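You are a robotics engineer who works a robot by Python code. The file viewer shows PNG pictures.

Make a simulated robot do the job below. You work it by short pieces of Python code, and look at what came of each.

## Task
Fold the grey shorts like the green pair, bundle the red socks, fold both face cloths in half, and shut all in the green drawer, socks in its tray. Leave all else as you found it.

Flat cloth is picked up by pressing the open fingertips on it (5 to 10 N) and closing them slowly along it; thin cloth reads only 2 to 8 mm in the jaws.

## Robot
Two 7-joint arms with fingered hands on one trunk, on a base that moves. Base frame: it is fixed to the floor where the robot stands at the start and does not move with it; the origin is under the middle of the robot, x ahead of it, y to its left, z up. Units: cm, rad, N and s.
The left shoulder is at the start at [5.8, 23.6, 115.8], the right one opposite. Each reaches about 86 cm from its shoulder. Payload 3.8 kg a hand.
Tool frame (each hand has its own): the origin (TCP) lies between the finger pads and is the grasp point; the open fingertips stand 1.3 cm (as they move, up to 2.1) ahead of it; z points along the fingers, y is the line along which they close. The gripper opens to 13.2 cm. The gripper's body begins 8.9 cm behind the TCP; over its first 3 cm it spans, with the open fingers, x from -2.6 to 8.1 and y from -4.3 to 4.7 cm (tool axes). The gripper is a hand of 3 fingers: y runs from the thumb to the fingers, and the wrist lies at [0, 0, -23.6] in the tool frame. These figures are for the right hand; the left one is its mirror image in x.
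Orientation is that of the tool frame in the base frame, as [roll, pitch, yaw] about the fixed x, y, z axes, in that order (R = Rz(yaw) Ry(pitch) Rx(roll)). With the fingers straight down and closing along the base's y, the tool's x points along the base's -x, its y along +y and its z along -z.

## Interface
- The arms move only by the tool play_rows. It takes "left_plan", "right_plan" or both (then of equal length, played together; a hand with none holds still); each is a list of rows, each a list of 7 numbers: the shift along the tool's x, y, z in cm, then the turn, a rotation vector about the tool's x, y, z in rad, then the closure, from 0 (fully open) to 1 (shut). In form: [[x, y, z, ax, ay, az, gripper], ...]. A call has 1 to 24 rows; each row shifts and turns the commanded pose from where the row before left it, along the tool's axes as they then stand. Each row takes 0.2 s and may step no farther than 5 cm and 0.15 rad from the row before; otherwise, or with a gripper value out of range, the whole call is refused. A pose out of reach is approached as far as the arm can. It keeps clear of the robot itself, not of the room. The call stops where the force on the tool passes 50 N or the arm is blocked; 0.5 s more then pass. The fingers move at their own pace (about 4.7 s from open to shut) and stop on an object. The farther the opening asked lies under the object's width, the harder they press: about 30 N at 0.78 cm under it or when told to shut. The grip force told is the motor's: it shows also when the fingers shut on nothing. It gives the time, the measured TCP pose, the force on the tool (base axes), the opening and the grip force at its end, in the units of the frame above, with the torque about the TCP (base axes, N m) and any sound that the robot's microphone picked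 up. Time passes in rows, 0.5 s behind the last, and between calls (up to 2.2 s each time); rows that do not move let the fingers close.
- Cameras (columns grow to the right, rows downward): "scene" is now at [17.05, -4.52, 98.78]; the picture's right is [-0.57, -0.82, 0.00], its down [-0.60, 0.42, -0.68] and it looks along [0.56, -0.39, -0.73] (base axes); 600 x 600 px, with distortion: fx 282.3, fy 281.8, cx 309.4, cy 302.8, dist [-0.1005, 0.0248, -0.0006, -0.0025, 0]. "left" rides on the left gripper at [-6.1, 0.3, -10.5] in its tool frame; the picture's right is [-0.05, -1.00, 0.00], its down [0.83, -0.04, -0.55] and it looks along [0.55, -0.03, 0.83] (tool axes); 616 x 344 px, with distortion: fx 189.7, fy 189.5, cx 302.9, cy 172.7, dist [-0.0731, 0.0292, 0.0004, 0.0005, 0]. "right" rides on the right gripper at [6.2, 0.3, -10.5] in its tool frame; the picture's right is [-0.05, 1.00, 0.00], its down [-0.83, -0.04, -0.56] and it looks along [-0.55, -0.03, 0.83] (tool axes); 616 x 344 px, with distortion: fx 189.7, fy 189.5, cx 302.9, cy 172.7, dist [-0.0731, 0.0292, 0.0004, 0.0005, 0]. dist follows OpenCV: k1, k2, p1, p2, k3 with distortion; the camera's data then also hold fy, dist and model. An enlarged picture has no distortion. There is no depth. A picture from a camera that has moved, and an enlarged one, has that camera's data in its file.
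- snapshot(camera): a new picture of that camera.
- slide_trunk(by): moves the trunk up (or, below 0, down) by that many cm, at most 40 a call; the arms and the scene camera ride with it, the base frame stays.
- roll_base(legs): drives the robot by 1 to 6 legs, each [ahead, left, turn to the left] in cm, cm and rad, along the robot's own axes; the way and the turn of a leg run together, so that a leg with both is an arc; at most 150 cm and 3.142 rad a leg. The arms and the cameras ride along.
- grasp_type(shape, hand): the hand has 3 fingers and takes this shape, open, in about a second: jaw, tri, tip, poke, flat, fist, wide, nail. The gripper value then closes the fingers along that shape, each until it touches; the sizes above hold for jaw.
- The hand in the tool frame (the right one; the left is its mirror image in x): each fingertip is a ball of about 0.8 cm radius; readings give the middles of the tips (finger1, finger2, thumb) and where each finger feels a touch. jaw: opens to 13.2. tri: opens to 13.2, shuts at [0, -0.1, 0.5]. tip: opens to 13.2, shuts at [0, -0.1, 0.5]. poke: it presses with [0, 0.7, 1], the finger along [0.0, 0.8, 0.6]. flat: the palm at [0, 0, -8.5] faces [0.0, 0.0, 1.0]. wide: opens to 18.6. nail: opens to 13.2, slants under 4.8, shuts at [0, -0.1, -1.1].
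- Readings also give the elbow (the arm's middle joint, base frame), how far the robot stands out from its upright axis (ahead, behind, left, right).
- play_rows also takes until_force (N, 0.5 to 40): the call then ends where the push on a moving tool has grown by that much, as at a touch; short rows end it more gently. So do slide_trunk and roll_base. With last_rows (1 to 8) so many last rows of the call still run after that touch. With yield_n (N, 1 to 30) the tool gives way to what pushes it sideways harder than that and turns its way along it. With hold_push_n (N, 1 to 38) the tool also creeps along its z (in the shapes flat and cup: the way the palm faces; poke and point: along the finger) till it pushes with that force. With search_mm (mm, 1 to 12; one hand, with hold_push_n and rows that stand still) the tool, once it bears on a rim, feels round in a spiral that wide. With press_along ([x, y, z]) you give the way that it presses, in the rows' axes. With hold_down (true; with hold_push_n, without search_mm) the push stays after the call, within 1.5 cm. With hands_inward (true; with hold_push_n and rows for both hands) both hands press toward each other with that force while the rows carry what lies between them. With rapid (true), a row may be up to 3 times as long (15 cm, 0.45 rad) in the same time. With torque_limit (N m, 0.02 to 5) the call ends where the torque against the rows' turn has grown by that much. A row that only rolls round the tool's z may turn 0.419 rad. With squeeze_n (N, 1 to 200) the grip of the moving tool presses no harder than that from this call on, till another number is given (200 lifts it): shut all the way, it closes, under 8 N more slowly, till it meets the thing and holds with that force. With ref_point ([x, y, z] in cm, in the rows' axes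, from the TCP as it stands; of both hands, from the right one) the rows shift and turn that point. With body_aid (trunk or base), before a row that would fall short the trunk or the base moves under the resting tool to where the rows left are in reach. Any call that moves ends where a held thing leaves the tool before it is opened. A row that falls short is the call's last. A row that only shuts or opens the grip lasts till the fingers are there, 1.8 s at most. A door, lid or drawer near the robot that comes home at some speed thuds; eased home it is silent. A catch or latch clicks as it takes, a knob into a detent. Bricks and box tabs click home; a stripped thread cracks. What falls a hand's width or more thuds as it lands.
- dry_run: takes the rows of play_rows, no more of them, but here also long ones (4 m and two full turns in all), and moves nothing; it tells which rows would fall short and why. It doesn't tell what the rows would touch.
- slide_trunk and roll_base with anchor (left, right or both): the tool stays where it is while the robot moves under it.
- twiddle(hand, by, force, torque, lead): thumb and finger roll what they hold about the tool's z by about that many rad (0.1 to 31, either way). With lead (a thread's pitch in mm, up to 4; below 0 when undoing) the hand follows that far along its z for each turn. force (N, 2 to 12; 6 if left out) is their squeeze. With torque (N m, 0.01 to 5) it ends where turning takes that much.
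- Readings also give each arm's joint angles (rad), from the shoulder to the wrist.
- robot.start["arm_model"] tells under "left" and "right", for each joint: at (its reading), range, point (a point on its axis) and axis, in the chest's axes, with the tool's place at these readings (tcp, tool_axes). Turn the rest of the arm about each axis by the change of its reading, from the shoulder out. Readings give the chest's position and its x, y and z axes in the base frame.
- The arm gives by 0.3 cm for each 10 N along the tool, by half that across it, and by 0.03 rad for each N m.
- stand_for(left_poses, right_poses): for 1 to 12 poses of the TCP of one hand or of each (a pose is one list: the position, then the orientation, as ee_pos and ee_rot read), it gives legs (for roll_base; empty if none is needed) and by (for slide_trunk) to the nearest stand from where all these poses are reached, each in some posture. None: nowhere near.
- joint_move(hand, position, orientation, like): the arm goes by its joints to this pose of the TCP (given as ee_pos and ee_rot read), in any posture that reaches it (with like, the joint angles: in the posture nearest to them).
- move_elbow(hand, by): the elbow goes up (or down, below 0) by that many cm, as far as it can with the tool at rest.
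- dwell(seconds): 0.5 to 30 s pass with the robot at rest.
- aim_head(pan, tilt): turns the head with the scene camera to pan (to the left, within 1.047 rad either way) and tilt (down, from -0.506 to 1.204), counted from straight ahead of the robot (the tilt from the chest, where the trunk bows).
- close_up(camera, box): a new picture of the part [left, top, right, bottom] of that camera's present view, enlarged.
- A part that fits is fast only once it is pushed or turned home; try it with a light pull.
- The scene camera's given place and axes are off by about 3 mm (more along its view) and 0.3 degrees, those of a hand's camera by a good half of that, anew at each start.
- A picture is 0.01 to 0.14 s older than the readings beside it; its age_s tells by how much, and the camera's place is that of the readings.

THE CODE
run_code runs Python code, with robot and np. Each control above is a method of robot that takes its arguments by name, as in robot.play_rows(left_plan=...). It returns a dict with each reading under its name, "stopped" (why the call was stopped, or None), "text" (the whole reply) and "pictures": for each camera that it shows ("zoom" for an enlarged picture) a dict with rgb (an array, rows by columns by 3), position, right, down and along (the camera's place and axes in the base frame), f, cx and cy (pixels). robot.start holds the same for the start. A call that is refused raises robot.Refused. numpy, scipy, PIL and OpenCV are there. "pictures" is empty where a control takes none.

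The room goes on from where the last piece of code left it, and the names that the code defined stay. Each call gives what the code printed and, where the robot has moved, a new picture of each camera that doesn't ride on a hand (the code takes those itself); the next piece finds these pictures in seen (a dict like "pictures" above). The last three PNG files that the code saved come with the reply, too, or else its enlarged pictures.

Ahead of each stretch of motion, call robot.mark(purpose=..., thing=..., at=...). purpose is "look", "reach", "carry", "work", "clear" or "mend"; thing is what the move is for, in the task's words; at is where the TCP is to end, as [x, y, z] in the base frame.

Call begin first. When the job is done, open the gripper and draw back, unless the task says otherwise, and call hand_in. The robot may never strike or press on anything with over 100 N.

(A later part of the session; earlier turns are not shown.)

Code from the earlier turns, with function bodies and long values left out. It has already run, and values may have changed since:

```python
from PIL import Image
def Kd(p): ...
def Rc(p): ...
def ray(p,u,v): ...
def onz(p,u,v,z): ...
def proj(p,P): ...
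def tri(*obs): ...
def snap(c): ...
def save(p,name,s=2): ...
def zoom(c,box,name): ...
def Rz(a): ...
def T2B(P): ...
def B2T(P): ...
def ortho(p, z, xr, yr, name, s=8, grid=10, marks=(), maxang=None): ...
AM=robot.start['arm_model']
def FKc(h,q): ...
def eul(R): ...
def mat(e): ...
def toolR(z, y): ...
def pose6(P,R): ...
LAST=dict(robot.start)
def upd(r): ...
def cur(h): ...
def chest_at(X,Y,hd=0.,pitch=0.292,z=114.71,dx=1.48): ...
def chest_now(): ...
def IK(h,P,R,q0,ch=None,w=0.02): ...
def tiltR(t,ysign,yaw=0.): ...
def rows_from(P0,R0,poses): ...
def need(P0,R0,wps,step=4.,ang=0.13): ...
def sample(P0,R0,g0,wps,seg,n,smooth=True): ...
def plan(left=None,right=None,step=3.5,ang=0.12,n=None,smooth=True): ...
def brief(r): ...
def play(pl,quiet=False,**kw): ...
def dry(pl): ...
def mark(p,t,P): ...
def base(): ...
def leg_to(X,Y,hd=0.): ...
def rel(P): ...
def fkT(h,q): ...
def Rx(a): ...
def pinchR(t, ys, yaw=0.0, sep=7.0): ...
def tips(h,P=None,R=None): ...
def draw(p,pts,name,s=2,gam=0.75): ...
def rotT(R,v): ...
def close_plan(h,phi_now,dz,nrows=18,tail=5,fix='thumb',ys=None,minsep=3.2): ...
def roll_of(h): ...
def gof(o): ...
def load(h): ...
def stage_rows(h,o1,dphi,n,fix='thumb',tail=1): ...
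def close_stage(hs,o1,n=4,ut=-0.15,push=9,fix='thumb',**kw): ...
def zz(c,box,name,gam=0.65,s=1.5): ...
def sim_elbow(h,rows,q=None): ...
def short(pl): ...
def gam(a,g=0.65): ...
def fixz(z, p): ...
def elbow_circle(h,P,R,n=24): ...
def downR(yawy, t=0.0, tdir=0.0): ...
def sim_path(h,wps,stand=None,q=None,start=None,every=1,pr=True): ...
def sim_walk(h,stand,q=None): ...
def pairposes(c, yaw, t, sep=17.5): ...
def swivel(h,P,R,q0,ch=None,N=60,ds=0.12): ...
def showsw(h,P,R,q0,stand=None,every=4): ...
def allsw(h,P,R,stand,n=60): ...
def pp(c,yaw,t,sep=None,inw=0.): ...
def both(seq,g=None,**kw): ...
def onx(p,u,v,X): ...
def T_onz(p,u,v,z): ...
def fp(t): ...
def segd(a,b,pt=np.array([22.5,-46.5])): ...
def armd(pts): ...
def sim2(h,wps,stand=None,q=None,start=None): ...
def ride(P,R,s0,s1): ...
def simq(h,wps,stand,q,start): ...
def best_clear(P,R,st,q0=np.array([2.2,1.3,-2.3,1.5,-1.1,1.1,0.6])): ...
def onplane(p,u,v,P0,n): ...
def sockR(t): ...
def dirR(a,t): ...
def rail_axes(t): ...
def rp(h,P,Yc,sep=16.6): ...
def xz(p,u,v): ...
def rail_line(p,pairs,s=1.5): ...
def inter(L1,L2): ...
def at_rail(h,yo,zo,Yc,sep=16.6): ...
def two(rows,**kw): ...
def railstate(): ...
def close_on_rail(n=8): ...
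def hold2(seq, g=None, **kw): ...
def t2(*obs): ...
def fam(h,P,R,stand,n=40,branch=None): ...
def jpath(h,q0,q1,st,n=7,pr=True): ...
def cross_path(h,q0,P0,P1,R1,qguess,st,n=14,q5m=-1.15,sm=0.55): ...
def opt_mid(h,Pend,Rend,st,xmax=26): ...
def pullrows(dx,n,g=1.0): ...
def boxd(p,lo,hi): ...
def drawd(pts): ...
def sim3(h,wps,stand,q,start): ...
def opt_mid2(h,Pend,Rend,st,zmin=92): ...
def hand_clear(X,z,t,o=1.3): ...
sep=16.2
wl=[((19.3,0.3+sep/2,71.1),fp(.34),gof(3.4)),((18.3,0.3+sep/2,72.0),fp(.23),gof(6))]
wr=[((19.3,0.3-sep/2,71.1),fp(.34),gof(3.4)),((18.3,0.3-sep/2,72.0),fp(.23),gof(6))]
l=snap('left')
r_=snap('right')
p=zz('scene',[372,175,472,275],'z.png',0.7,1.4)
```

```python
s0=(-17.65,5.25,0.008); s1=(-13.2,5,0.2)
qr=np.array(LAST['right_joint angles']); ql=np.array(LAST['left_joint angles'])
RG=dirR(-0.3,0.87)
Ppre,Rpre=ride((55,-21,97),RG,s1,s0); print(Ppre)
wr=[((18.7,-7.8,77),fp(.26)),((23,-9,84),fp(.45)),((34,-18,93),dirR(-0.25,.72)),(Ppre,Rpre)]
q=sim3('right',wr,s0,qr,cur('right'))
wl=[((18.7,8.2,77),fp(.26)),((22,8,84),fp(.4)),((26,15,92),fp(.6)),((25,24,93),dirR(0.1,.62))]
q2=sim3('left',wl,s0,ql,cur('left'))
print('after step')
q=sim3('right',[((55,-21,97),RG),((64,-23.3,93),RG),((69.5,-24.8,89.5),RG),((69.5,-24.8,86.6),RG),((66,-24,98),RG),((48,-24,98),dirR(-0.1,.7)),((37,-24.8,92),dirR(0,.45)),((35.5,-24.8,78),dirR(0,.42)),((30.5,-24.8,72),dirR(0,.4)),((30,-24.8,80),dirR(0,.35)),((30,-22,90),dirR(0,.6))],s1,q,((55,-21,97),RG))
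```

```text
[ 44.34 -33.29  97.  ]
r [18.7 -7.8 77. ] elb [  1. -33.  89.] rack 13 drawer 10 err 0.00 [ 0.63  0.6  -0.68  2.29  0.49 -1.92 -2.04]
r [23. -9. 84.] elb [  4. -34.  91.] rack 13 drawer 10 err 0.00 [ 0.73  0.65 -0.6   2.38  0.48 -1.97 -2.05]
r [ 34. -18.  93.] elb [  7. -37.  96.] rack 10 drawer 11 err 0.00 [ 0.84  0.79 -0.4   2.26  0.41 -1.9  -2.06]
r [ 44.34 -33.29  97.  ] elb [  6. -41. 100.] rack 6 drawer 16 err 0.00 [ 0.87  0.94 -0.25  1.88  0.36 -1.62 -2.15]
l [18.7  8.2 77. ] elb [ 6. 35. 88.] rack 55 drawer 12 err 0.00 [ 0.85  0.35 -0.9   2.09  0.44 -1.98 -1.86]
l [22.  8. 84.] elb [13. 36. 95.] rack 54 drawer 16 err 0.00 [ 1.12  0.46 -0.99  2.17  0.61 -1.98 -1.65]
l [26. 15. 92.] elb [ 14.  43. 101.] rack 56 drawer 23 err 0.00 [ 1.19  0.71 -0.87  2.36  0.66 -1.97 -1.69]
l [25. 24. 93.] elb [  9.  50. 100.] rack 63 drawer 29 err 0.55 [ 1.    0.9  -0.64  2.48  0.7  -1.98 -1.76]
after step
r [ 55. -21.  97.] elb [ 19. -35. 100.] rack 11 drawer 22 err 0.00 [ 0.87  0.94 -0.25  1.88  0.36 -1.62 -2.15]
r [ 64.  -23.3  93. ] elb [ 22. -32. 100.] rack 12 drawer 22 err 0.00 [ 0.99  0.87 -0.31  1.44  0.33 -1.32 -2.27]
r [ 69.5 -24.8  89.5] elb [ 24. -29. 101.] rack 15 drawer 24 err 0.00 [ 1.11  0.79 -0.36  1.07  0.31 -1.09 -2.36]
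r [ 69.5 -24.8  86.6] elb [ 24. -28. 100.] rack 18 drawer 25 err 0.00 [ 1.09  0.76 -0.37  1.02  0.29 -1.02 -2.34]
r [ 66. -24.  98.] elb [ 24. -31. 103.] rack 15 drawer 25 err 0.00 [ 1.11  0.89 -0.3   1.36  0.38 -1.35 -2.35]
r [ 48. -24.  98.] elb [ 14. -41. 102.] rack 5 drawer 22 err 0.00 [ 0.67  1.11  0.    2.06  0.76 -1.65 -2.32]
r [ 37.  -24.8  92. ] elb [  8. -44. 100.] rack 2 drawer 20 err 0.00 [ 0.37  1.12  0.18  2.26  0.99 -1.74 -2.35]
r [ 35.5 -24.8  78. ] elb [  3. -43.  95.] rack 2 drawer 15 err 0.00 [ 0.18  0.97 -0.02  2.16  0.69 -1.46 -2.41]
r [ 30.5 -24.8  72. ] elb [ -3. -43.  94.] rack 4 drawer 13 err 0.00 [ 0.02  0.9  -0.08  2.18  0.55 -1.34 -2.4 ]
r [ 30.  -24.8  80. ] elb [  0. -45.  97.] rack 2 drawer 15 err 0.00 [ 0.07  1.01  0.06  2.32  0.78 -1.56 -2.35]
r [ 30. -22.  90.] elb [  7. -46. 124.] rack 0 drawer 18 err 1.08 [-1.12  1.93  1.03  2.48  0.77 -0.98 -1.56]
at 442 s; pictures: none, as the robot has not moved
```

```python
for s1,a in [((-13.2,13,0.2),-0.35),((-13.0,15,0.15),-0.35),((-13.0,14,0.25),-0.35)]:
    print('STAND',s1)
    RG=dirR(a,0.87)
    Pp=(48,-15.5,97)
    Ppre,Rpre=ride(Pp,dirR(a+.1,.8),s1,s0)
    wr=[((18.7,-7.8,77),fp(.26)),((23,-9,84),fp(.45)),((32,-18,93),dirR(-0.22,.68)),(Ppre,Rpre)]
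    q=sim3('right',wr,s0,qr,cur('right'))
    q=sim3('right',[((64,-23,93),RG),((69.5,-24.8,86.6),RG),((66,-24,98),RG),((48,-24,98),dirR(a,.7)),((37,-25.8,92),dirR(a,.45)),((35.5,-26,78),dirR(a,.42)),((30.5,-24.3,72),dirR(a,.4)),((30,-24,80),dirR(a,.35)),((30,-22,90),dirR(a,.6))],s1,q,(np.array(Pp),dirR(a+.1,.8)))
```

```text
STAND (-13.2, 13, 0.2)
r [18.7 -7.8 77. ] elb [  1. -33.  89.] rack 13 drawer 10 err 0.00 [ 0.63  0.6  -0.68  2.29  0.49 -1.92 -2.04]
r [23. -9. 84.] elb [  4. -34.  91.] rack 13 drawer 10 err 0.00 [ 0.73  0.65 -0.6   2.38  0.48 -1.97 -2.05]
r [ 32. -18.  93.] elb [  6. -37.  96.] rack 9 drawer 11 err 0.00 [ 0.82  0.8  -0.36  2.32  0.47 -1.94 -2.07]
r [ 36.99 -34.4   97.  ] elb [  1. -44.  99.] rack 3 drawer 16 err 0.00 [ 0.67  1.02 -0.06  2.12  0.51 -1.71 -2.18]
r [ 64. -23.  93.] elb [ 20. -27. 100.] rack 15 drawer 20 err 0.00 [ 0.91  0.93 -0.19  1.39  0.37 -1.26 -2.36]
r [ 69.5 -24.8  86.6] elb [ 23. -22. 101.] rack 21 drawer 23 err 0.00 [ 1.05  0.82 -0.26  0.94  0.33 -0.95 -2.45]
r [ 66. -24.  98.] elb [ 22. -26. 103.] rack 20 drawer 25 err 0.00 [ 1.04  0.96 -0.19  1.29  0.42 -1.29 -2.44]
r [ 48. -24.  98.] elb [ 13. -34. 102.] rack 12 drawer 22 err 0.00 [ 0.59  1.12  0.13  1.99  0.68 -1.71 -2.26]
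r [ 37.  -25.8  92. ] elb [  5. -37.  99.] rack 10 drawer 19 err 0.00 [ 0.26  1.07  0.37  2.17  0.88 -1.84 -2.27]
r [ 35.5 -26.   78. ] elb [ -0. -35.  94.] rack 10 drawer 15 err 0.00 [ 0.09  0.89  0.19  2.06  0.63 -1.53 -2.32]
r [ 30.5 -24.3  72. ] elb [ -5. -34.  92.] rack 12 drawer 12 err 0.00 [-0.04  0.8   0.11  2.11  0.5  -1.43 -2.29]
r [ 30. -24.  80.] elb [ -3. -35.  95.] rack 11 drawer 14 err 0.00 [ 0.    0.9   0.25  2.25  0.71 -1.67 -2.25]
r [ 30. -22.  90.] elb [  3. -40. 122.] rack 6 drawer 17 err 0.06 [-0.83  1.78  0.74  2.48  0.78 -1.16 -1.42]
STAND (-13.0, 15, 0.15)
r [18.7 -7.8 77. ] elb [  1. -33.  89.] rack 13 drawer 10 err 0.00 [ 0.63  0.6  -0.68  2.29  0.49 -1.92 -2.04]
r [23. -9. 84.] elb [  4. -34.  91.] rack 13 drawer 10 err 0.00 [ 0.73  0.65 -0.6   2.38  0.48 -1.97 -2.05]
r [ 32. -18.  93.] elb [  6. -37.  96.] rack 9 drawer 11 err 0.00 [ 0.82  0.8  -0.36  2.32  0.47 -1.94 -2.07]
r [ 38.42 -33.58  97.  ] elb [  2. -43.  99.] rack 3 drawer 16 err 0.00 [ 0.7   1.01 -0.08  2.08  0.52 -1.67 -2.22]
r [ 64. -23.  93.] elb [ 19. -25. 101.] rack 17 drawer 20 err 0.00 [ 0.96  0.9  -0.22  1.33  0.38 -1.22 -2.4 ]
r [ 69.5 -24.8  86.6] elb [ 23. -20. 102.] rack 23 drawer 24 err 0.00 [ 1.12  0.78 -0.28  0.83  0.35 -0.89 -2.51]
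r [ 66. -24.  98.] elb [ 21. -24. 104.] rack 22 drawer 25 err 0.00 [ 1.09  0.93 -0.22  1.23  0.43 -1.24 -2.49]
r [ 48. -24.  98.] elb [ 12. -33. 102.] rack 14 drawer 22 err 0.00 [ 0.64  1.11  0.08  1.93  0.68 -1.67 -2.31]
r [ 37.  -25.8  92. ] elb [  4. -35. 100.] rack 11 drawer 19 err 0.00 [ 0.31  1.09  0.32  2.11  0.89 -1.8  -2.31]
r [ 35.5 -26.   78. ] elb [ -1. -33.  94.] rack 11 drawer 15 err 0.00 [ 0.14  0.92  0.16  2.01  0.66 -1.5  -2.36]
r [ 30.5 -24.3  72. ] elb [ -6. -32.  93.] rack 13 drawer 13 err 0.00 [ 0.    0.82  0.09  2.06  0.53 -1.4  -2.33]
r [ 30. -24.  80.] elb [ -4. -34.  95.] rack 12 drawer 14 err 0.00 [ 0.04  0.93  0.23  2.2   0.74 -1.64 -2.29]
r [ 30. -22.  90.] elb [ -3. -37. 100.] rack 9 drawer 18 err 0.02 [ 0.    1.1   0.32  2.48  0.72 -1.67 -2.05]
STAND (-13.0, 14, 0.25)
r [18.7 -7.8 77. ] elb [  1. -33.  89.] rack 13 drawer 10 err 0.00 [ 0.63  0.6  -0.68  2.29  0.49 -1.92 -2.04]
r [23. -9. 84.] elb [  4. -34.  91.] rack 13 drawer 10 err 0.00 [ 0.73  0.65 -0.6   2.38  0.48 -1.97 -2.05]
r [ 32. -18.  93.] elb [  6. -37.  96.] rack 9 drawer 11 err 0.00 [ 0.82  0.8  -0.36  2.32  0.47 -1.94 -2.07]
r [ 34.5  -38.01  97.  ] elb [ -2. -45.  99.] rack 1 drawer 16 err 0.00 [ 0.54  1.06  0.06  2.16  0.54 -1.7  -2.18]
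r [ 64. -23.  93.] elb [ 20. -27. 100.] rack 16 drawer 20 err 0.00 [ 0.81  0.98 -0.09  1.44  0.39 -1.26 -2.37]
r [ 69.5 -24.8  86.6] elb [ 23. -22. 100.] rack 21 drawer 23 err 0.00 [ 0.95  0.88 -0.17  1.01  0.34 -0.97 -2.46]
r [ 66. -24.  98.] elb [ 22. -26. 103.] rack 21 drawer 25 err 0.00 [ 0.93  1.02 -0.1   1.35  0.44 -1.3  -2.45]
r [ 48. -24.  98.] elb [ 12. -34. 101.] rack 13 drawer 21 err 0.00 [ 0.45  1.13  0.27  2.01  0.69 -1.7  -2.29]
r [ 37.  -25.8  92. ] elb [  5. -35.  98.] rack 11 drawer 18 err 0.00 [ 0.15  1.04  0.51  2.18  0.88 -1.84 -2.31]
r [ 35.5 -26.   78. ] elb [ -1. -33.  94.] rack 11 drawer 14 err 0.00 [-0.    0.85  0.31  2.08  0.63 -1.53 -2.38]
r [ 30.5 -24.3  72. ] elb [ -6. -32.  92.] rack 14 drawer 12 err 0.00 [-0.13  0.74  0.22  2.13  0.5  -1.42 -2.35]
r [ 30. -24.  80.] elb [ -4. -34.  94.] rack 13 drawer 14 err 0.00 [-0.1   0.84  0.37  2.27  0.71 -1.67 -2.31]
r [ 30. -22.  90.] elb [  2. -39. 123.] rack 7 drawer 17 err 0.39 [-1.12  1.68  0.98  2.48  0.76 -1.11 -1.46]
at 442 s; pictures: none, as the robot has not moved
```

```python
L=[]
for k,v in list(globals().items()):
    if isinstance(v,dict) and 'rgb' in v and 'along' in v and v['rgb'].shape[0]==600 and v.get('f',0)<400:
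        a=B2T(v['along']); L.append((np.arctan2(a[1],a[0]),k,B2T(v['position']),a))
for x in sorted(L,key=lambda x:-x[0])[:8]: print(x)
best=sorted(L,key=lambda x:-x[0])[:2]
for i,x in enumerate(best): save((255*(globals()[x[1]]['rgb']/255)**0.7).astype(np.uint8),'old%d.png'%i,1.3)
```

```text
(np.float64(0.7575036310270722), 'S1', array([ 16.79,   9.58, 102.95]), array([ 0.68,  0.65, -0.34]))
(np.float64(-0.02504241061368023), 'S9', array([ 44.07,   0.95, 103.45]), array([ 0.96, -0.02, -0.29]))
(np.float64(-0.025175462179319104), 'S7', array([ 44.09,   0.96, 103.4 ]), array([ 0.96, -0.02, -0.29]))
(np.float64(-0.0438426827676665), 's', array([  2.01,   5.07, 102.08]), array([ 0.88, -0.04, -0.48]))
(np.float64(-0.09923842025822638), 'S14', array([ 24.34,  13.38, 103.59]), array([ 0.95, -0.09, -0.29]))
(np.float64(-0.09923842025822638), 'S15', array([ 24.34,  13.38, 103.51]), array([ 0.95, -0.09, -0.29]))
(np.float64(-0.09947204138345435), 'S12', array([ 19.46,   9.13, 103.58]), array([ 0.95, -0.09, -0.29]))
(np.float64(-0.10551830288734963), 'S13', array([ 11.57,   9.02, 103.62]), array([ 0.95, -0.1 , -0.29]))
at 442 s; pictures: old0.png, old1.png
```

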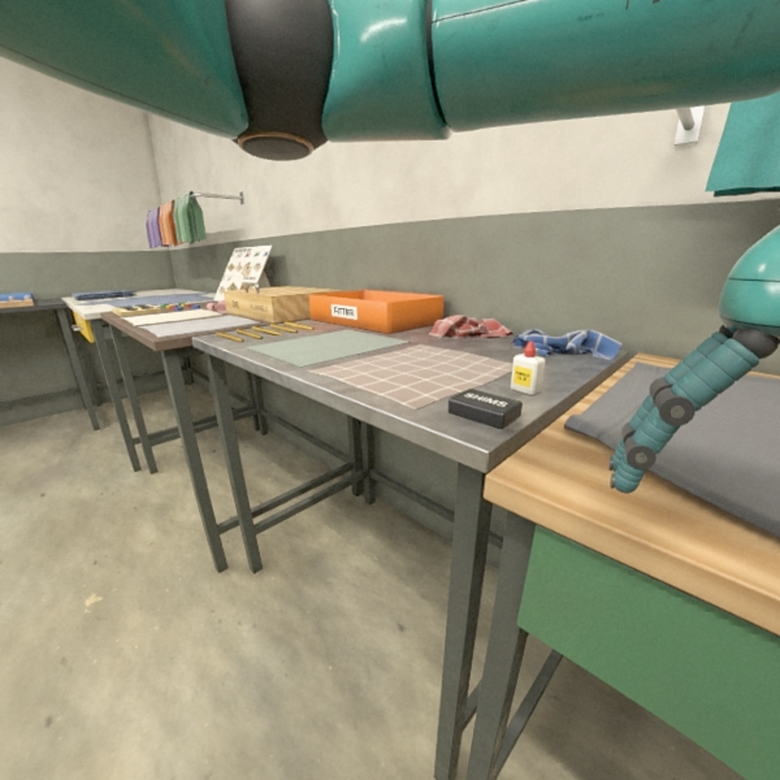

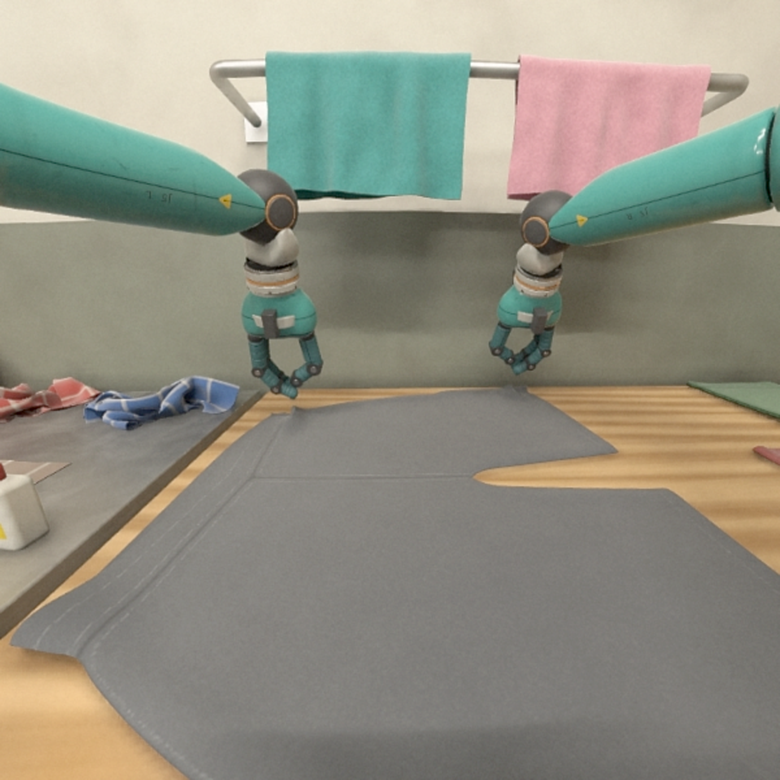

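```python
wr=[((18.7,-7.8,77),fp(.26),gof(6)),((23,-8.5,84),fp(.45),gof(7)),((38,-19,94),dirR(-0.3,.75),gof(9))]
wl=[((18.7,8.3,77),fp(.26),gof(6)),((22.5,8.3,84),fp(.43),gof(6)),((31,14,92),fp(.68),gof(6))]
pl=plan(left=wl,right=wr)
dry(pl)
mark('clear','grey shorts and face cloths',(38,-19,94))
r=play(pl)
if not r['stopped']:
    s1=(-13.2,15,0.2)
    Pn,_=ride(*cur('right'),(*base()[0],base()[1]),s1)
    mark('reach','red socks',Pn)
    r=upd(robot.roll_base(legs=[leg_to(*s1)])); brief(r); print(base())
```

```text
every row is in reach
left fingertips at the last pose, as now bent (base frame): [[31.7, 6.0, 89.2], [31.0, 3.7, 89.1], [37.1, 3.0, 94.2]]
right fingertips at the last pose, as now bent (base frame): [[27.8, -29.2, 91.0], [29.2, -27.3, 91.0], [33.1, -31.5, 96.4]]
t 444.7 stopped: None
  left [31.08 14.14 92.01] z [ 0.63 -0.   -0.78] F [ 0.34 -0.42 -0.2 ] open 6.0 gf 0.1 q [ 1.32  0.79 -1.04  2.22  0.64 -1.74 -1.64] elb [ 14.78  43.73 105.81]
  right [ 38.01 -19.1   94.02] z [ 0.65 -0.2  -0.73] F [0.41 0.03 0.4 ] open 8.78 gf 0.1 q [ 1.06  1.01 -0.7   2.12  0.57 -1.7  -1.8 ] elb [  9.28 -40.19 104.59]
   > left joints allow a turn about the tool's z of: [2.443, -5.934]
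   > right joints allow a turn about the tool's z of: [4.712, -1.571]
   > stops so far: 2
t 446.6 stopped: None
  left [32.84 33.24 91.95] z [ 0.61  0.12 -0.78] F [ 1.13 -0.27 -0.3 ] open 6.0 gf 0.1 q [ 1.32  0.79 -1.04  2.22  0.64 -1.74 -1.64] elb [ 11.17  59.02 105.81]
  right [45.99  1.99 93.95] z [ 0.68 -0.07 -0.73] F [0.7  0.12 0.4 ] open 8.78 gf 0.1 q [ 1.06  1.01 -0.7   2.12  0.57 -1.7  -1.8 ] elb [ 21.86 -24.33 104.61]
   > stops so far: 2
(array([-13.35,  15.55]), 0.201)
at 447 s; pictures: scene
```

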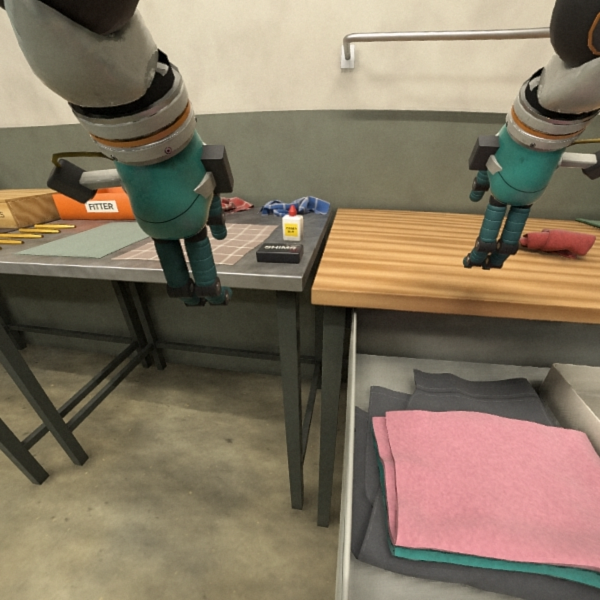

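```python
RG=dirR(-0.33,0.87)
Ppre=np.array([63.5,-22.6,94.0])
pl=plan(right=[(Ppre,RG,gof(9))]); dry(pl)
mark('reach','red socks',Ppre)
r=upd(robot.aim_head(pan=-0.75,tilt=0.55))
S20=snap('scene')
r=play(pl)
R20=snap('right')
save((255*(S20['rgb']/255)**0.7).astype(np.uint8),'s.png',1.6)
save((255*(R20['rgb']/255)**0.7).astype(np.uint8),'r.png',2)
```

```text
every row is in reach
right fingertips at the last pose, as now bent (base frame): [[50.6, -40.0, 89.7], [52.1, -38.1, 89.6], [56.8, -43.1, 97.9]]
t 450.3 stopped: None
  left [32.84 33.22 91.99] z [ 0.61  0.12 -0.78] F [0.82 0.05 0.  ] open 6.0 gf 0.0 q [ 1.32  0.79 -1.04  2.22  0.64 -1.74 -1.64] elb [ 11.14  59.12 105.8 ]
  right [ 63.57 -22.66  94.04] z [ 0.72 -0.25 -0.65] F [0.61 0.4  0.3 ] open 8.78 gf 0.0 q [ 1.01  1.21 -0.61  1.39  0.63 -1.08 -2.13] elb [ 19.21 -29.15 108.29]
   > right joints allow a turn about the tool's z of: [6.283, -1.047]
   > stops so far: 2
at 450 s; pictures: scene, s.png, r.png
```

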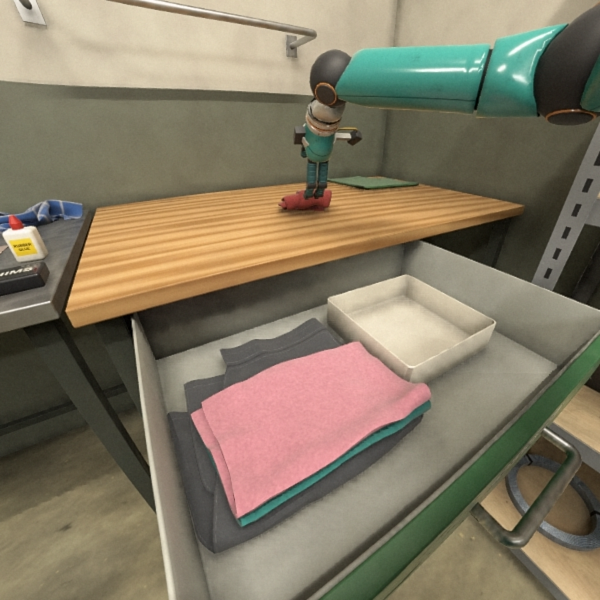

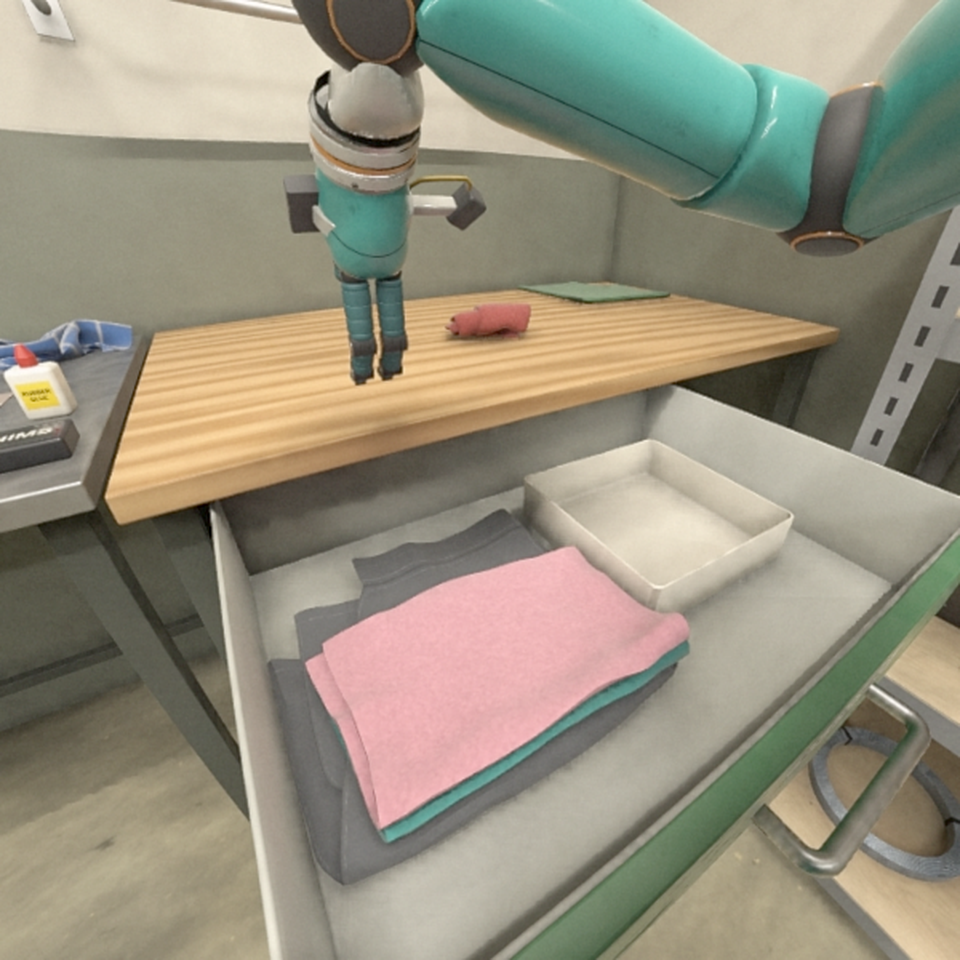

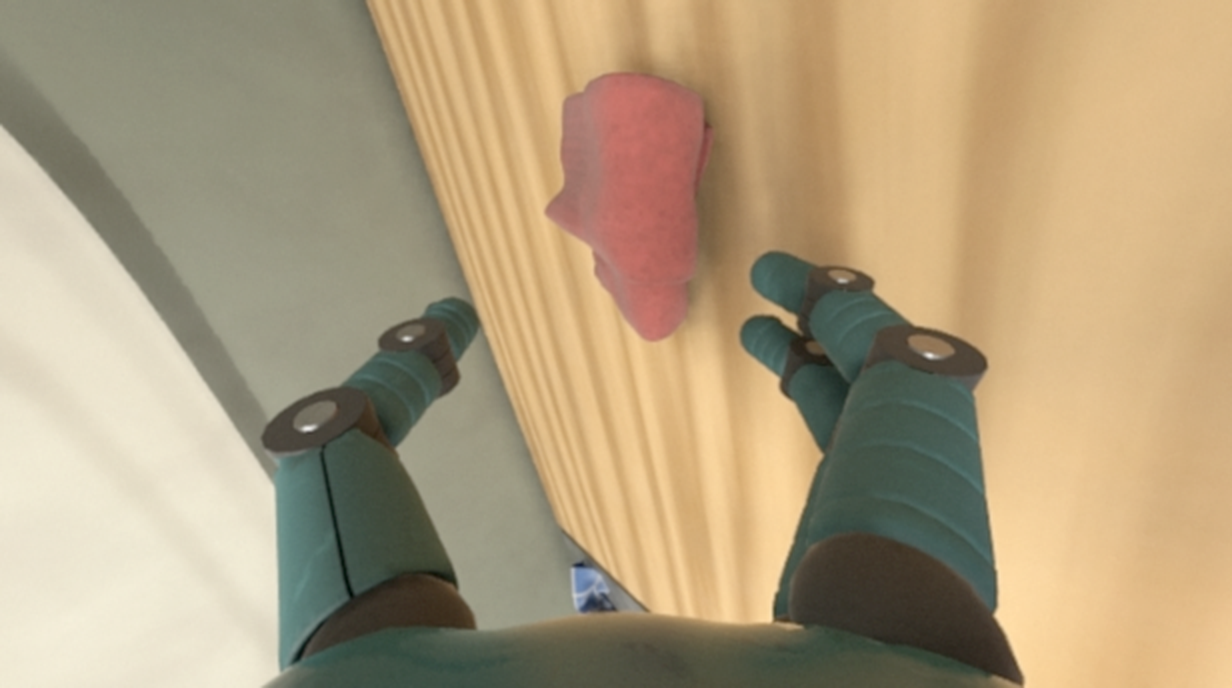

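```python
Zr=zz('right',[240,20,400,190],'zr.png',0.7,2)
print(Zr['rgb'].shape)
p=robot.close_up(camera='scene',box=[255,150,355,250])['pictures']['zoom']; Zs=p; save((255*(p['rgb']/255)**0.7).astype(np.uint8),'zs.png',1.5)
for n,(u,v) in dict(nl=(657,589),nr=(794,514),fr=(651,440),fl=(524,477)).items(): print(n,T_onz(S20,u/1.6,v/1.6,74))
for n,(u,v) in dict(pinkNL=(383,828),pinkFL=(322,640),pinkFR=(575,547),pinkNR=(688,620),shNL=(343,884),shFR=(503,510),shFL=(270,660)).items(): print(n,T_onz(S20,u/1.6,v/1.6,70))
```

```text
(346, 616, 3)
nl [ 21.2  -13.67  74.  ]
nr [ 20.68 -35.69  74.  ]
fr [ 42.03 -35.91  74.  ]
fl [ 42.89 -14.57  74.  ]
pinkNL [17.82 12.77 70.  ]
pinkFL [34.45 12.28 70.  ]
pinkFR [ 32.99 -14.75  70.  ]
pinkNR [ 19.22 -16.85  70.  ]
shNL [16.21 15.76 70.  ]
shFR [ 43.17 -11.8   70.  ]
shFL [34.5  16.67 70.  ]
at 450 s; pictures: zr.png, zs.png
```

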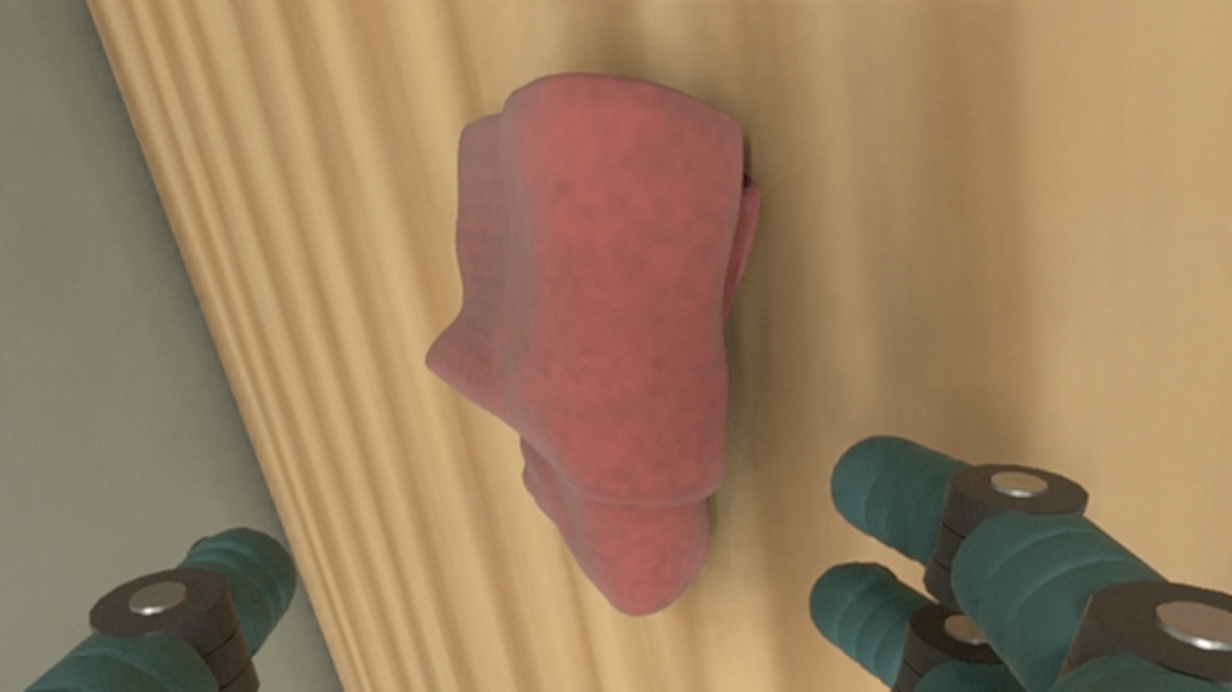

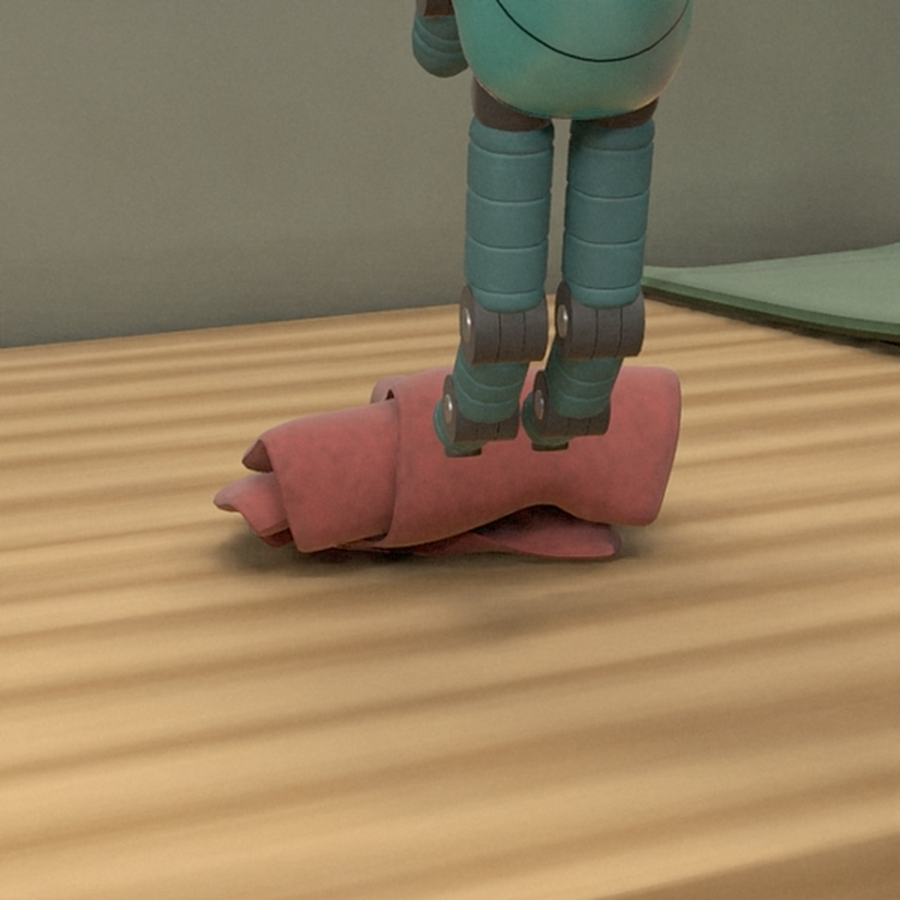

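```python
def proj0(p,P):
    d=T2B(P)-np.array(p['position']); z=d@np.array(p['along'])
    return p['cx']+p['f']*(d@np.array(p['right']))/z,p['cy']+p['f']*(d@np.array(p['down']))/z,z
for k,v in list(globals().items()):
    if isinstance(v,dict) and 'rgb' in v and 'along' in v:
        u,w,z=proj0(v,np.array([70.,-25,86.5])); H,W=v['rgb'].shape[:2]
        if z>0 and -30<u<W+30 and -30<w<H+30:
            rgb=v['rgb'].astype(int); red=((rgb[...,0]>1.9*rgb[...,1])&(rgb[...,0]>60)&(abs(rgb[...,1]-rgb[...,2])<18)).sum()
            print(k,v['rgb'].shape,'f',round(v['f']),'at',B2T(v['position']),'uv',round(u),round(w),'d',round(z),'red',red)
```

```text
p (600, 600, 3) f 1614 at [  4.72  12.73 101.68] uv 286 310 d 72 red 20623
S0 (600, 600, 3) f 282 at [17.62  0.84 98.78] uv 364 104 d 48 red 5
S2 (600, 600, 3) f 282 at [ 18.24  -1.22 104.34] uv 293 332 d 59 red 148
R1 (344, 616, 3) f 190 at [ 30.31 -26.61  98.39] uv 251 325 d 32 red 1693
S3 (600, 600, 3) f 282 at [ 18.35  -1.15 104.32] uv 294 332 d 59 red 134
S4 (600, 600, 3) f 282 at [ 23.16   4.18 104.34] uv 328 334 d 58 red 60
S5 (600, 600, 3) f 282 at [ 23.21   4.24 104.29] uv 328 334 d 57 red 61
R5 (344, 616, 3) f 190 at [ 50.36 -14.22 112.37] uv 206 166 d 30 red 18895
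S6 (600, 600, 3) f 282 at [ 41.74  -4.98 104.3 ] uv 281 383 d 37 red 4859
R6 (344, 616, 3) f 190 at [ 63.76 -29.3  112.4 ] uv 334 101 d 25 red 17345
L6 (344, 616, 3) f 190 at [ 74.32  17.53 118.11] uv 537 219 d 33 red 1509
Zs (600, 600, 3) f 1614 at [  4.72  12.73 101.68] uv 286 310 d 72 red 20623
s (600, 600, 3) f 282 at [  2.01   5.07 102.08] uv 421 223 d 68 red 1091
PL (344, 616, 3) f 190 at [  4.93  21.3  106.96] uv 429 208 d 68 red 0
S7 (600, 600, 3) f 282 at [ 44.09   0.96 103.4 ] uv 545 380 d 30 red 715
zl (346, 616, 3) f 262 at [  4.93  21.3  106.96] uv 472 219 d 68 red 0
S9 (600, 600, 3) f 282 at [ 44.07   0.95 103.45] uv 544 381 d 30 red 621
S12 (600, 600, 3) f 282 at [ 19.46   9.13 103.58] uv 454 305 d 56 red 436
L12 (344, 616, 3) f 190 at [ 71.14  11.53 112.24] uv 582 275 d 24 red 2009
R12 (344, 616, 3) f 190 at [ 68.84 -14.51 118.62] uv 383 270 d 28 red 8857
L13 (344, 616, 3) f 190 at [ 54.34   9.13 115.73] uv 502 120 d 32 red 1992
R13 (344, 616, 3) f 190 at [ 55.73 -15.4  115.73] uv 368 126 d 31 red 11119
Zr (346, 616, 3) f 370 at [ 53.76 -25.8  100.55] uv 295 194 d 20 red 20805
S13 (600, 600, 3) f 282 at [ 11.57   9.02 103.62] uv 431 295 d 64 red 350
L14 (344, 616, 3) f 190 at [ 53.79  21.27 100.94] uv 326 330 d 39 red 77
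S14 (600, 600, 3) f 282 at [ 24.34  13.38 103.59] uv 492 313 d 52 red 567
Zs2 (600, 600, 3) f 1407 at [ 24.34  13.38 103.59] uv 78 89 d 52 red 932
S15 (600, 600, 3) f 282 at [ 24.34  13.38 103.51] uv 492 312 d 52 red 545
R15 (344, 616, 3) f 190 at [ 72.39 -28.18 120.14] uv 548 68 d 20 red 96
L16 (344, 616, 3) f 190 at [67.63 24.42 97.86] uv 313 351 d 37 red 0
R16 (344, 616, 3) f 190 at [ 43.47 -26.68  98.9 ] uv 161 111 d 23 red 8022
L17 (344, 616, 3) f 190 at [64.14 24.61 96.9 ] uv 331 359 d 36 red 0
R17 (344, 616, 3) f 190 at [ 43.48 -26.69  98.93] uv 162 111 d 23 red 8039
L18 (344, 616, 3) f 190 at [64.16 24.63 96.88] uv 331 359 d 36 red 0
L19 (344, 616, 3) f 190 at [ 63.61  -0.27 109.2 ] uv 82 98 d 22 red 1137
R19 (344, 616, 3) f 190 at [ 70.64 -17.98 110.7 ] uv 363 119 d 23 red 14250
L20 (344, 616, 3) f 190 at [ 50.01  14.26 110.19] uv 190 232 d 41 red 680
R20 (344, 616, 3) f 190 at [ 53.76 -25.8  100.55] uv 314 112 d 20 red 4994
S21 (600, 600, 3) f 282 at [ 32.37   4.14 100.64] uv 358 207 d 46 red 271
Zb (600, 600, 3) f 912 at [ 32.37   4.14 100.64] uv 352 201 d 46 red 327
Zc (346, 616, 3) f 183 at [ 50.01  14.26 110.19] uv 196 231 d 41 red 1022
R23 (344, 616, 3) f 190 at [ 71.46 -14.35 105.54] uv 418 115 d 18 red 5446
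ps (600, 600, 3) f 282 at [-13.15   7.94 102.48] uv 347 225 d 87 red 566
pl_ (344, 616, 3) f 190 at [15.93 14.39 81.75] uv 516 273 d 42 red 855
zs (600, 600, 3) f 390 at [-13.15   7.94 102.48] uv 316 126 d 87 red 1076
l (344, 616, 3) f 190 at [15.69 14.46 82.11] uv 634 369 d 30 red 0
S20 (600, 600, 3) f 282 at [  4.73  12.75 101.68] uv 303 199 d 72 red 822
at 450 s; pictures: none, as the robot has not moved
```

```python
def crop(k,w=130,P=(70.,-25,86.5)):
    v=globals()[k]; u,vv,z=proj0(v,np.array(P)); H,W=v['rgb'].shape[:2]
    d=T2B(P)-np.array(v['position']); 
    hw=int(max(30,v['f']*13/z)); im=Image.fromarray((255*(v['rgb']/255)**0.7).astype(np.uint8)).crop((int(u-hw),int(vv-hw),int(u+hw),int(vv+hw))).resize((400,400),Image.LANCZOS)
    from PIL import ImageDraw
    ImageDraw.Draw(im).text((5,5),k,fill=(255,255,255)); return im
ks=['S7','R12','R13','R16','R19','R23','L19','L13','S14']
M=Image.new('RGB',(1200,1200))
for i,k in enumerate(ks): M.paste(crop(k),(400*(i%3),400*(i//3)))
M.save('m.png')
```

```text
at 450 s; pictures: m.png
```

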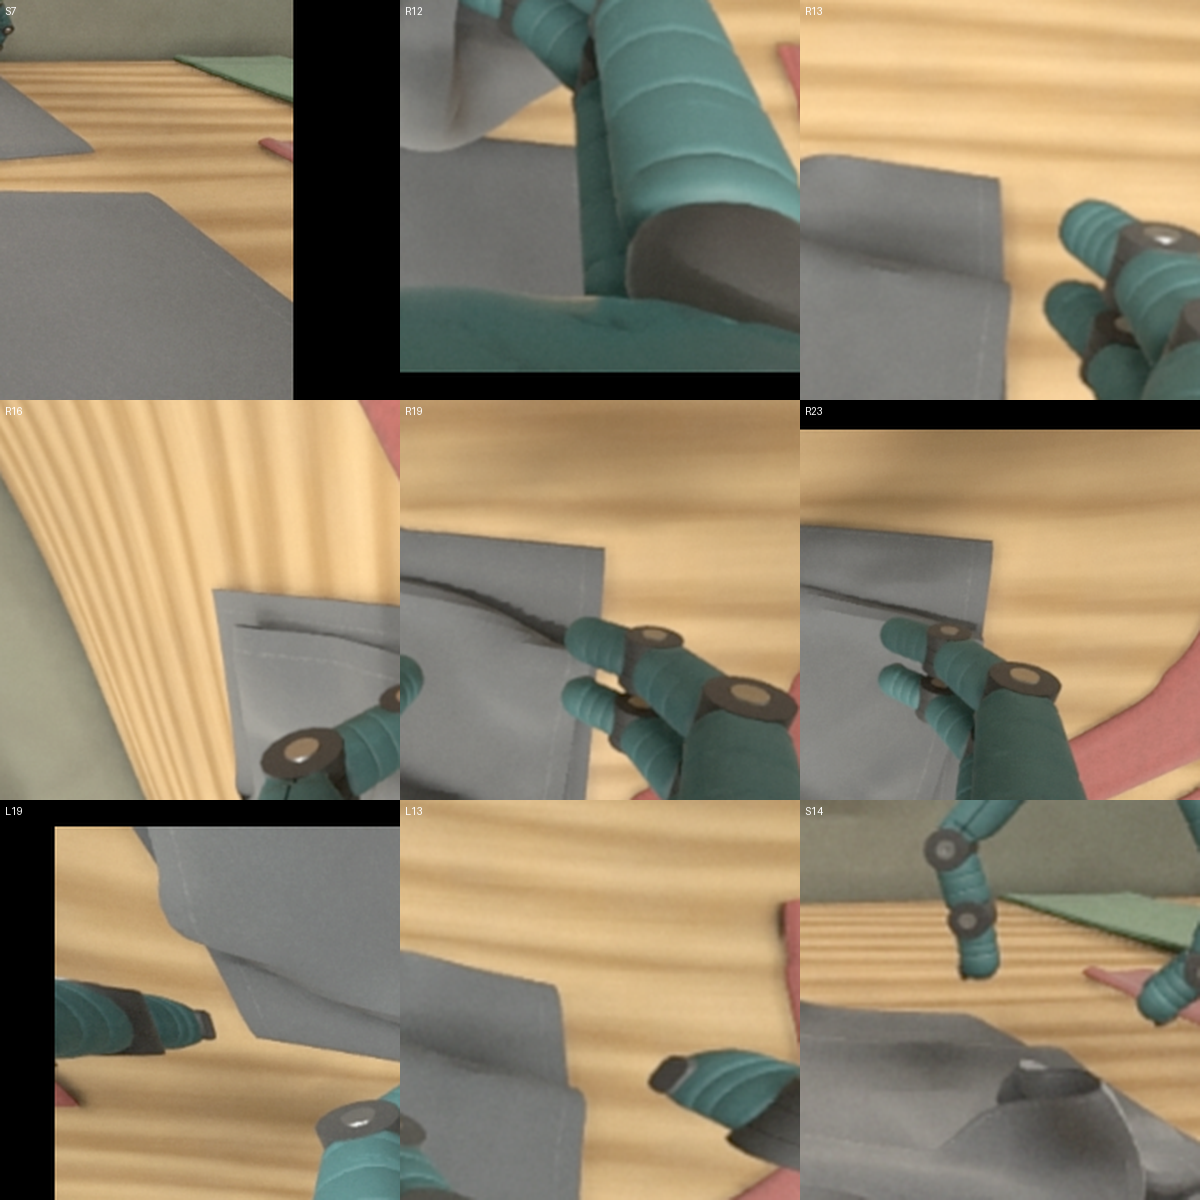

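```python
S22=snap('scene'); Zs=fixz(Zs,S22); Zr=fixz(Zr,R20)
pts={'nearR':((741,125),(652,522)),'nearL':((715,492),(385,545)),'flapR':((760,190),(618,553)),'topR':((570,72),(678,378)),'cuffL':((427,360),(375,388)),'innerNL':((695,578),(300,550)),'innerTop':((620,612),(266,440)),'arch':((722,330),(545,506)),'topL':((570,485),(397,402))}
for k,(a,b) in pts.items(): print(k,*t2((Zr,a[0]/2,a[1]/2),(Zs,b[0]/1.5,b[1]/1.5)))
print(T_onz(Zr,460/2,130/2,86),T_onz(Zr,460/2,300/2,86))
```

```text
nearR [ 64.76 -29.46  85.36] [0.04, 0.04]
nearL [ 67.2  -21.74  85.27] [0.19, 0.19]
flapR [ 65.   -28.34  84.6 ] [0.14, 0.14]
topR [ 65.52 -30.75  89.11] [0.03, 0.03]
cuffL [ 76.77 -27.03  87.44] [0.09, 0.09]
innerNL [ 68.22 -19.38  85.37] [0.39, 0.39]
innerTop [ 69.02 -19.1   88.05] [0.09, 0.09]
arch [ 65.19 -25.78  86.27] [0.26, 0.26]
topL [ 68.68 -23.06  88.82] [0.2, 0.2]
[ 73.57 -32.66  86.  ] [ 75.92 -28.59  86.  ]
at 450 s; pictures: none, as the robot has not moved
```

```python
aS=-0.33; dS=np.array([np.cos(aS),np.sin(aS),0]); P0S=np.array([66.35,-24.7,0]); tS=0.8
RG=dirR(aS,tS)
def tcpS(uf,zf,o,t=tS):  # TCP for a fingertip middle at uf, zf
    k=o/2+0.8
    return P0S+dS*(uf+k*np.cos(t)-0.5*np.sin(t))+np.array([0,0,zf+k*np.sin(t)+0.5*np.cos(t)])
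print(tcpS(-2.3,85.8,7),tcpS(2.8,85.15,7),tcpS(3.2,85.15,1.3))
dry(plan(right=[(tcpS(-2.3,85.8,7),RG,gof(7)),(tcpS(2.8,85.15,7),RG),(tcpS(3.2,85.15,1.3),RG)]))
sim3('right',[(tcpS(-2.3,85.8,7),RG),(tcpS(2.8,85.15,7),RG)],(*base()[0],base()[1]),np.array(LAST['right_joint angles']),cur('right'))
```

```text
[ 66.67 -24.81  89.23] [ 71.49 -26.46  88.58] [ 69.99 -25.95  86.54]
every row is in reach
right fingertips at the last pose, as now bent (base frame): [[55.5, -44.9, 82.4], [57.0, -43.0, 82.3], [62.1, -48.3, 90.2]]
r [ 66.67 -24.81  89.23] elb [ 21. -26. 107.] rack 18 drawer 29 err 0.00 [ 1.09  1.11 -0.63  1.08  0.72 -0.96 -2.32]
r [ 71.49 -26.46  88.58] elb [ 26. -19. 108.] rack 23 drawer 30 err 0.00 [ 1.3   0.93 -0.65  0.57  0.79 -0.79 -2.63]
at 450 s; pictures: scene
```

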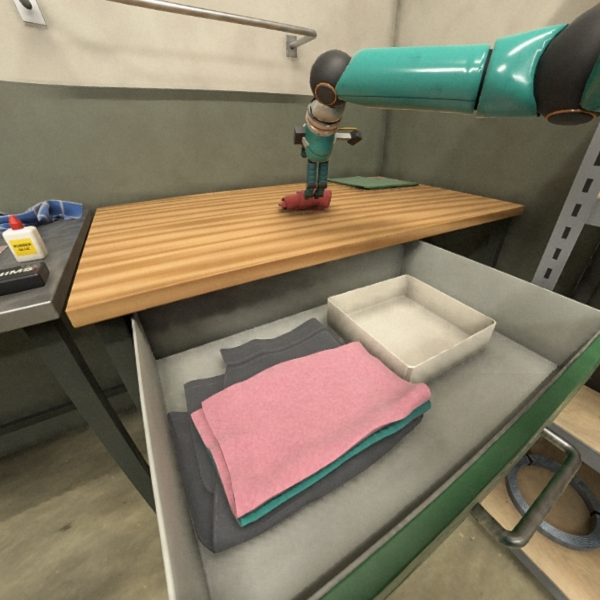

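```python
mark('reach','red socks',tcpS(-2.0,85.1,7))
r=play(plan(right=[(tcpS(-2.5,86.1,7),RG,gof(7))],n=5),quiet=True)
r=play(plan(right=[(tcpS(-1.9,84.6,7),RG,gof(7))],n=6,smooth=False),until_force=2.5)
print(r['right_fingertips'],r.get('right_touch'))
Zr=zz('right',[180,40,440,260],'zr.png',0.7,2)
Zs=zz('scene',[255,150,355,250],'zs.png',0.7,1.5)
```

```text
t 454.4 stopped: stopped in row 6 (right hand): the force on the tool changed by as much as was asked; the commanded pose now lies on the row's line, as far along as the tool got
  left [32.82 33.22 91.97] z [ 0.61  0.12 -0.78] F [ 0.95 -0.01 -0.1 ] open 6.0 gf 0.1 q [ 1.32  0.79 -1.04  2.22  0.64 -1.74 -1.64] elb [ 11.14  59.12 105.8 ]
  right [ 67.02 -25.04  88.34] z [ 0.68 -0.23 -0.7 ] F [0.57 0.18 1.1 ] open 6.92 gf 0.0 q [ 1.09  1.07 -0.65  1.03  0.7  -0.93 -2.32] elb [ 21.72 -25.52 106.49]
   > right_touch: [-, [-1.25, 4.87, 1.14], -]
   > right joints allow a turn about the tool's z of: [6.283, -0.873]
   > stops so far: 2
   > stopped in row 6 (right hand): the force on the tool changed by as much as was asked; the commanded pose now lies on the row's line, as far along as the tool got
[[1.27, 4.35, 0.54], [-1.15, 4.21, 0.48], [0.0, -4.35, 0.38]] [None, [-1.25, 4.87, 1.14], None]
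at 454 s; pictures: scene, zr.png, zs.png
```

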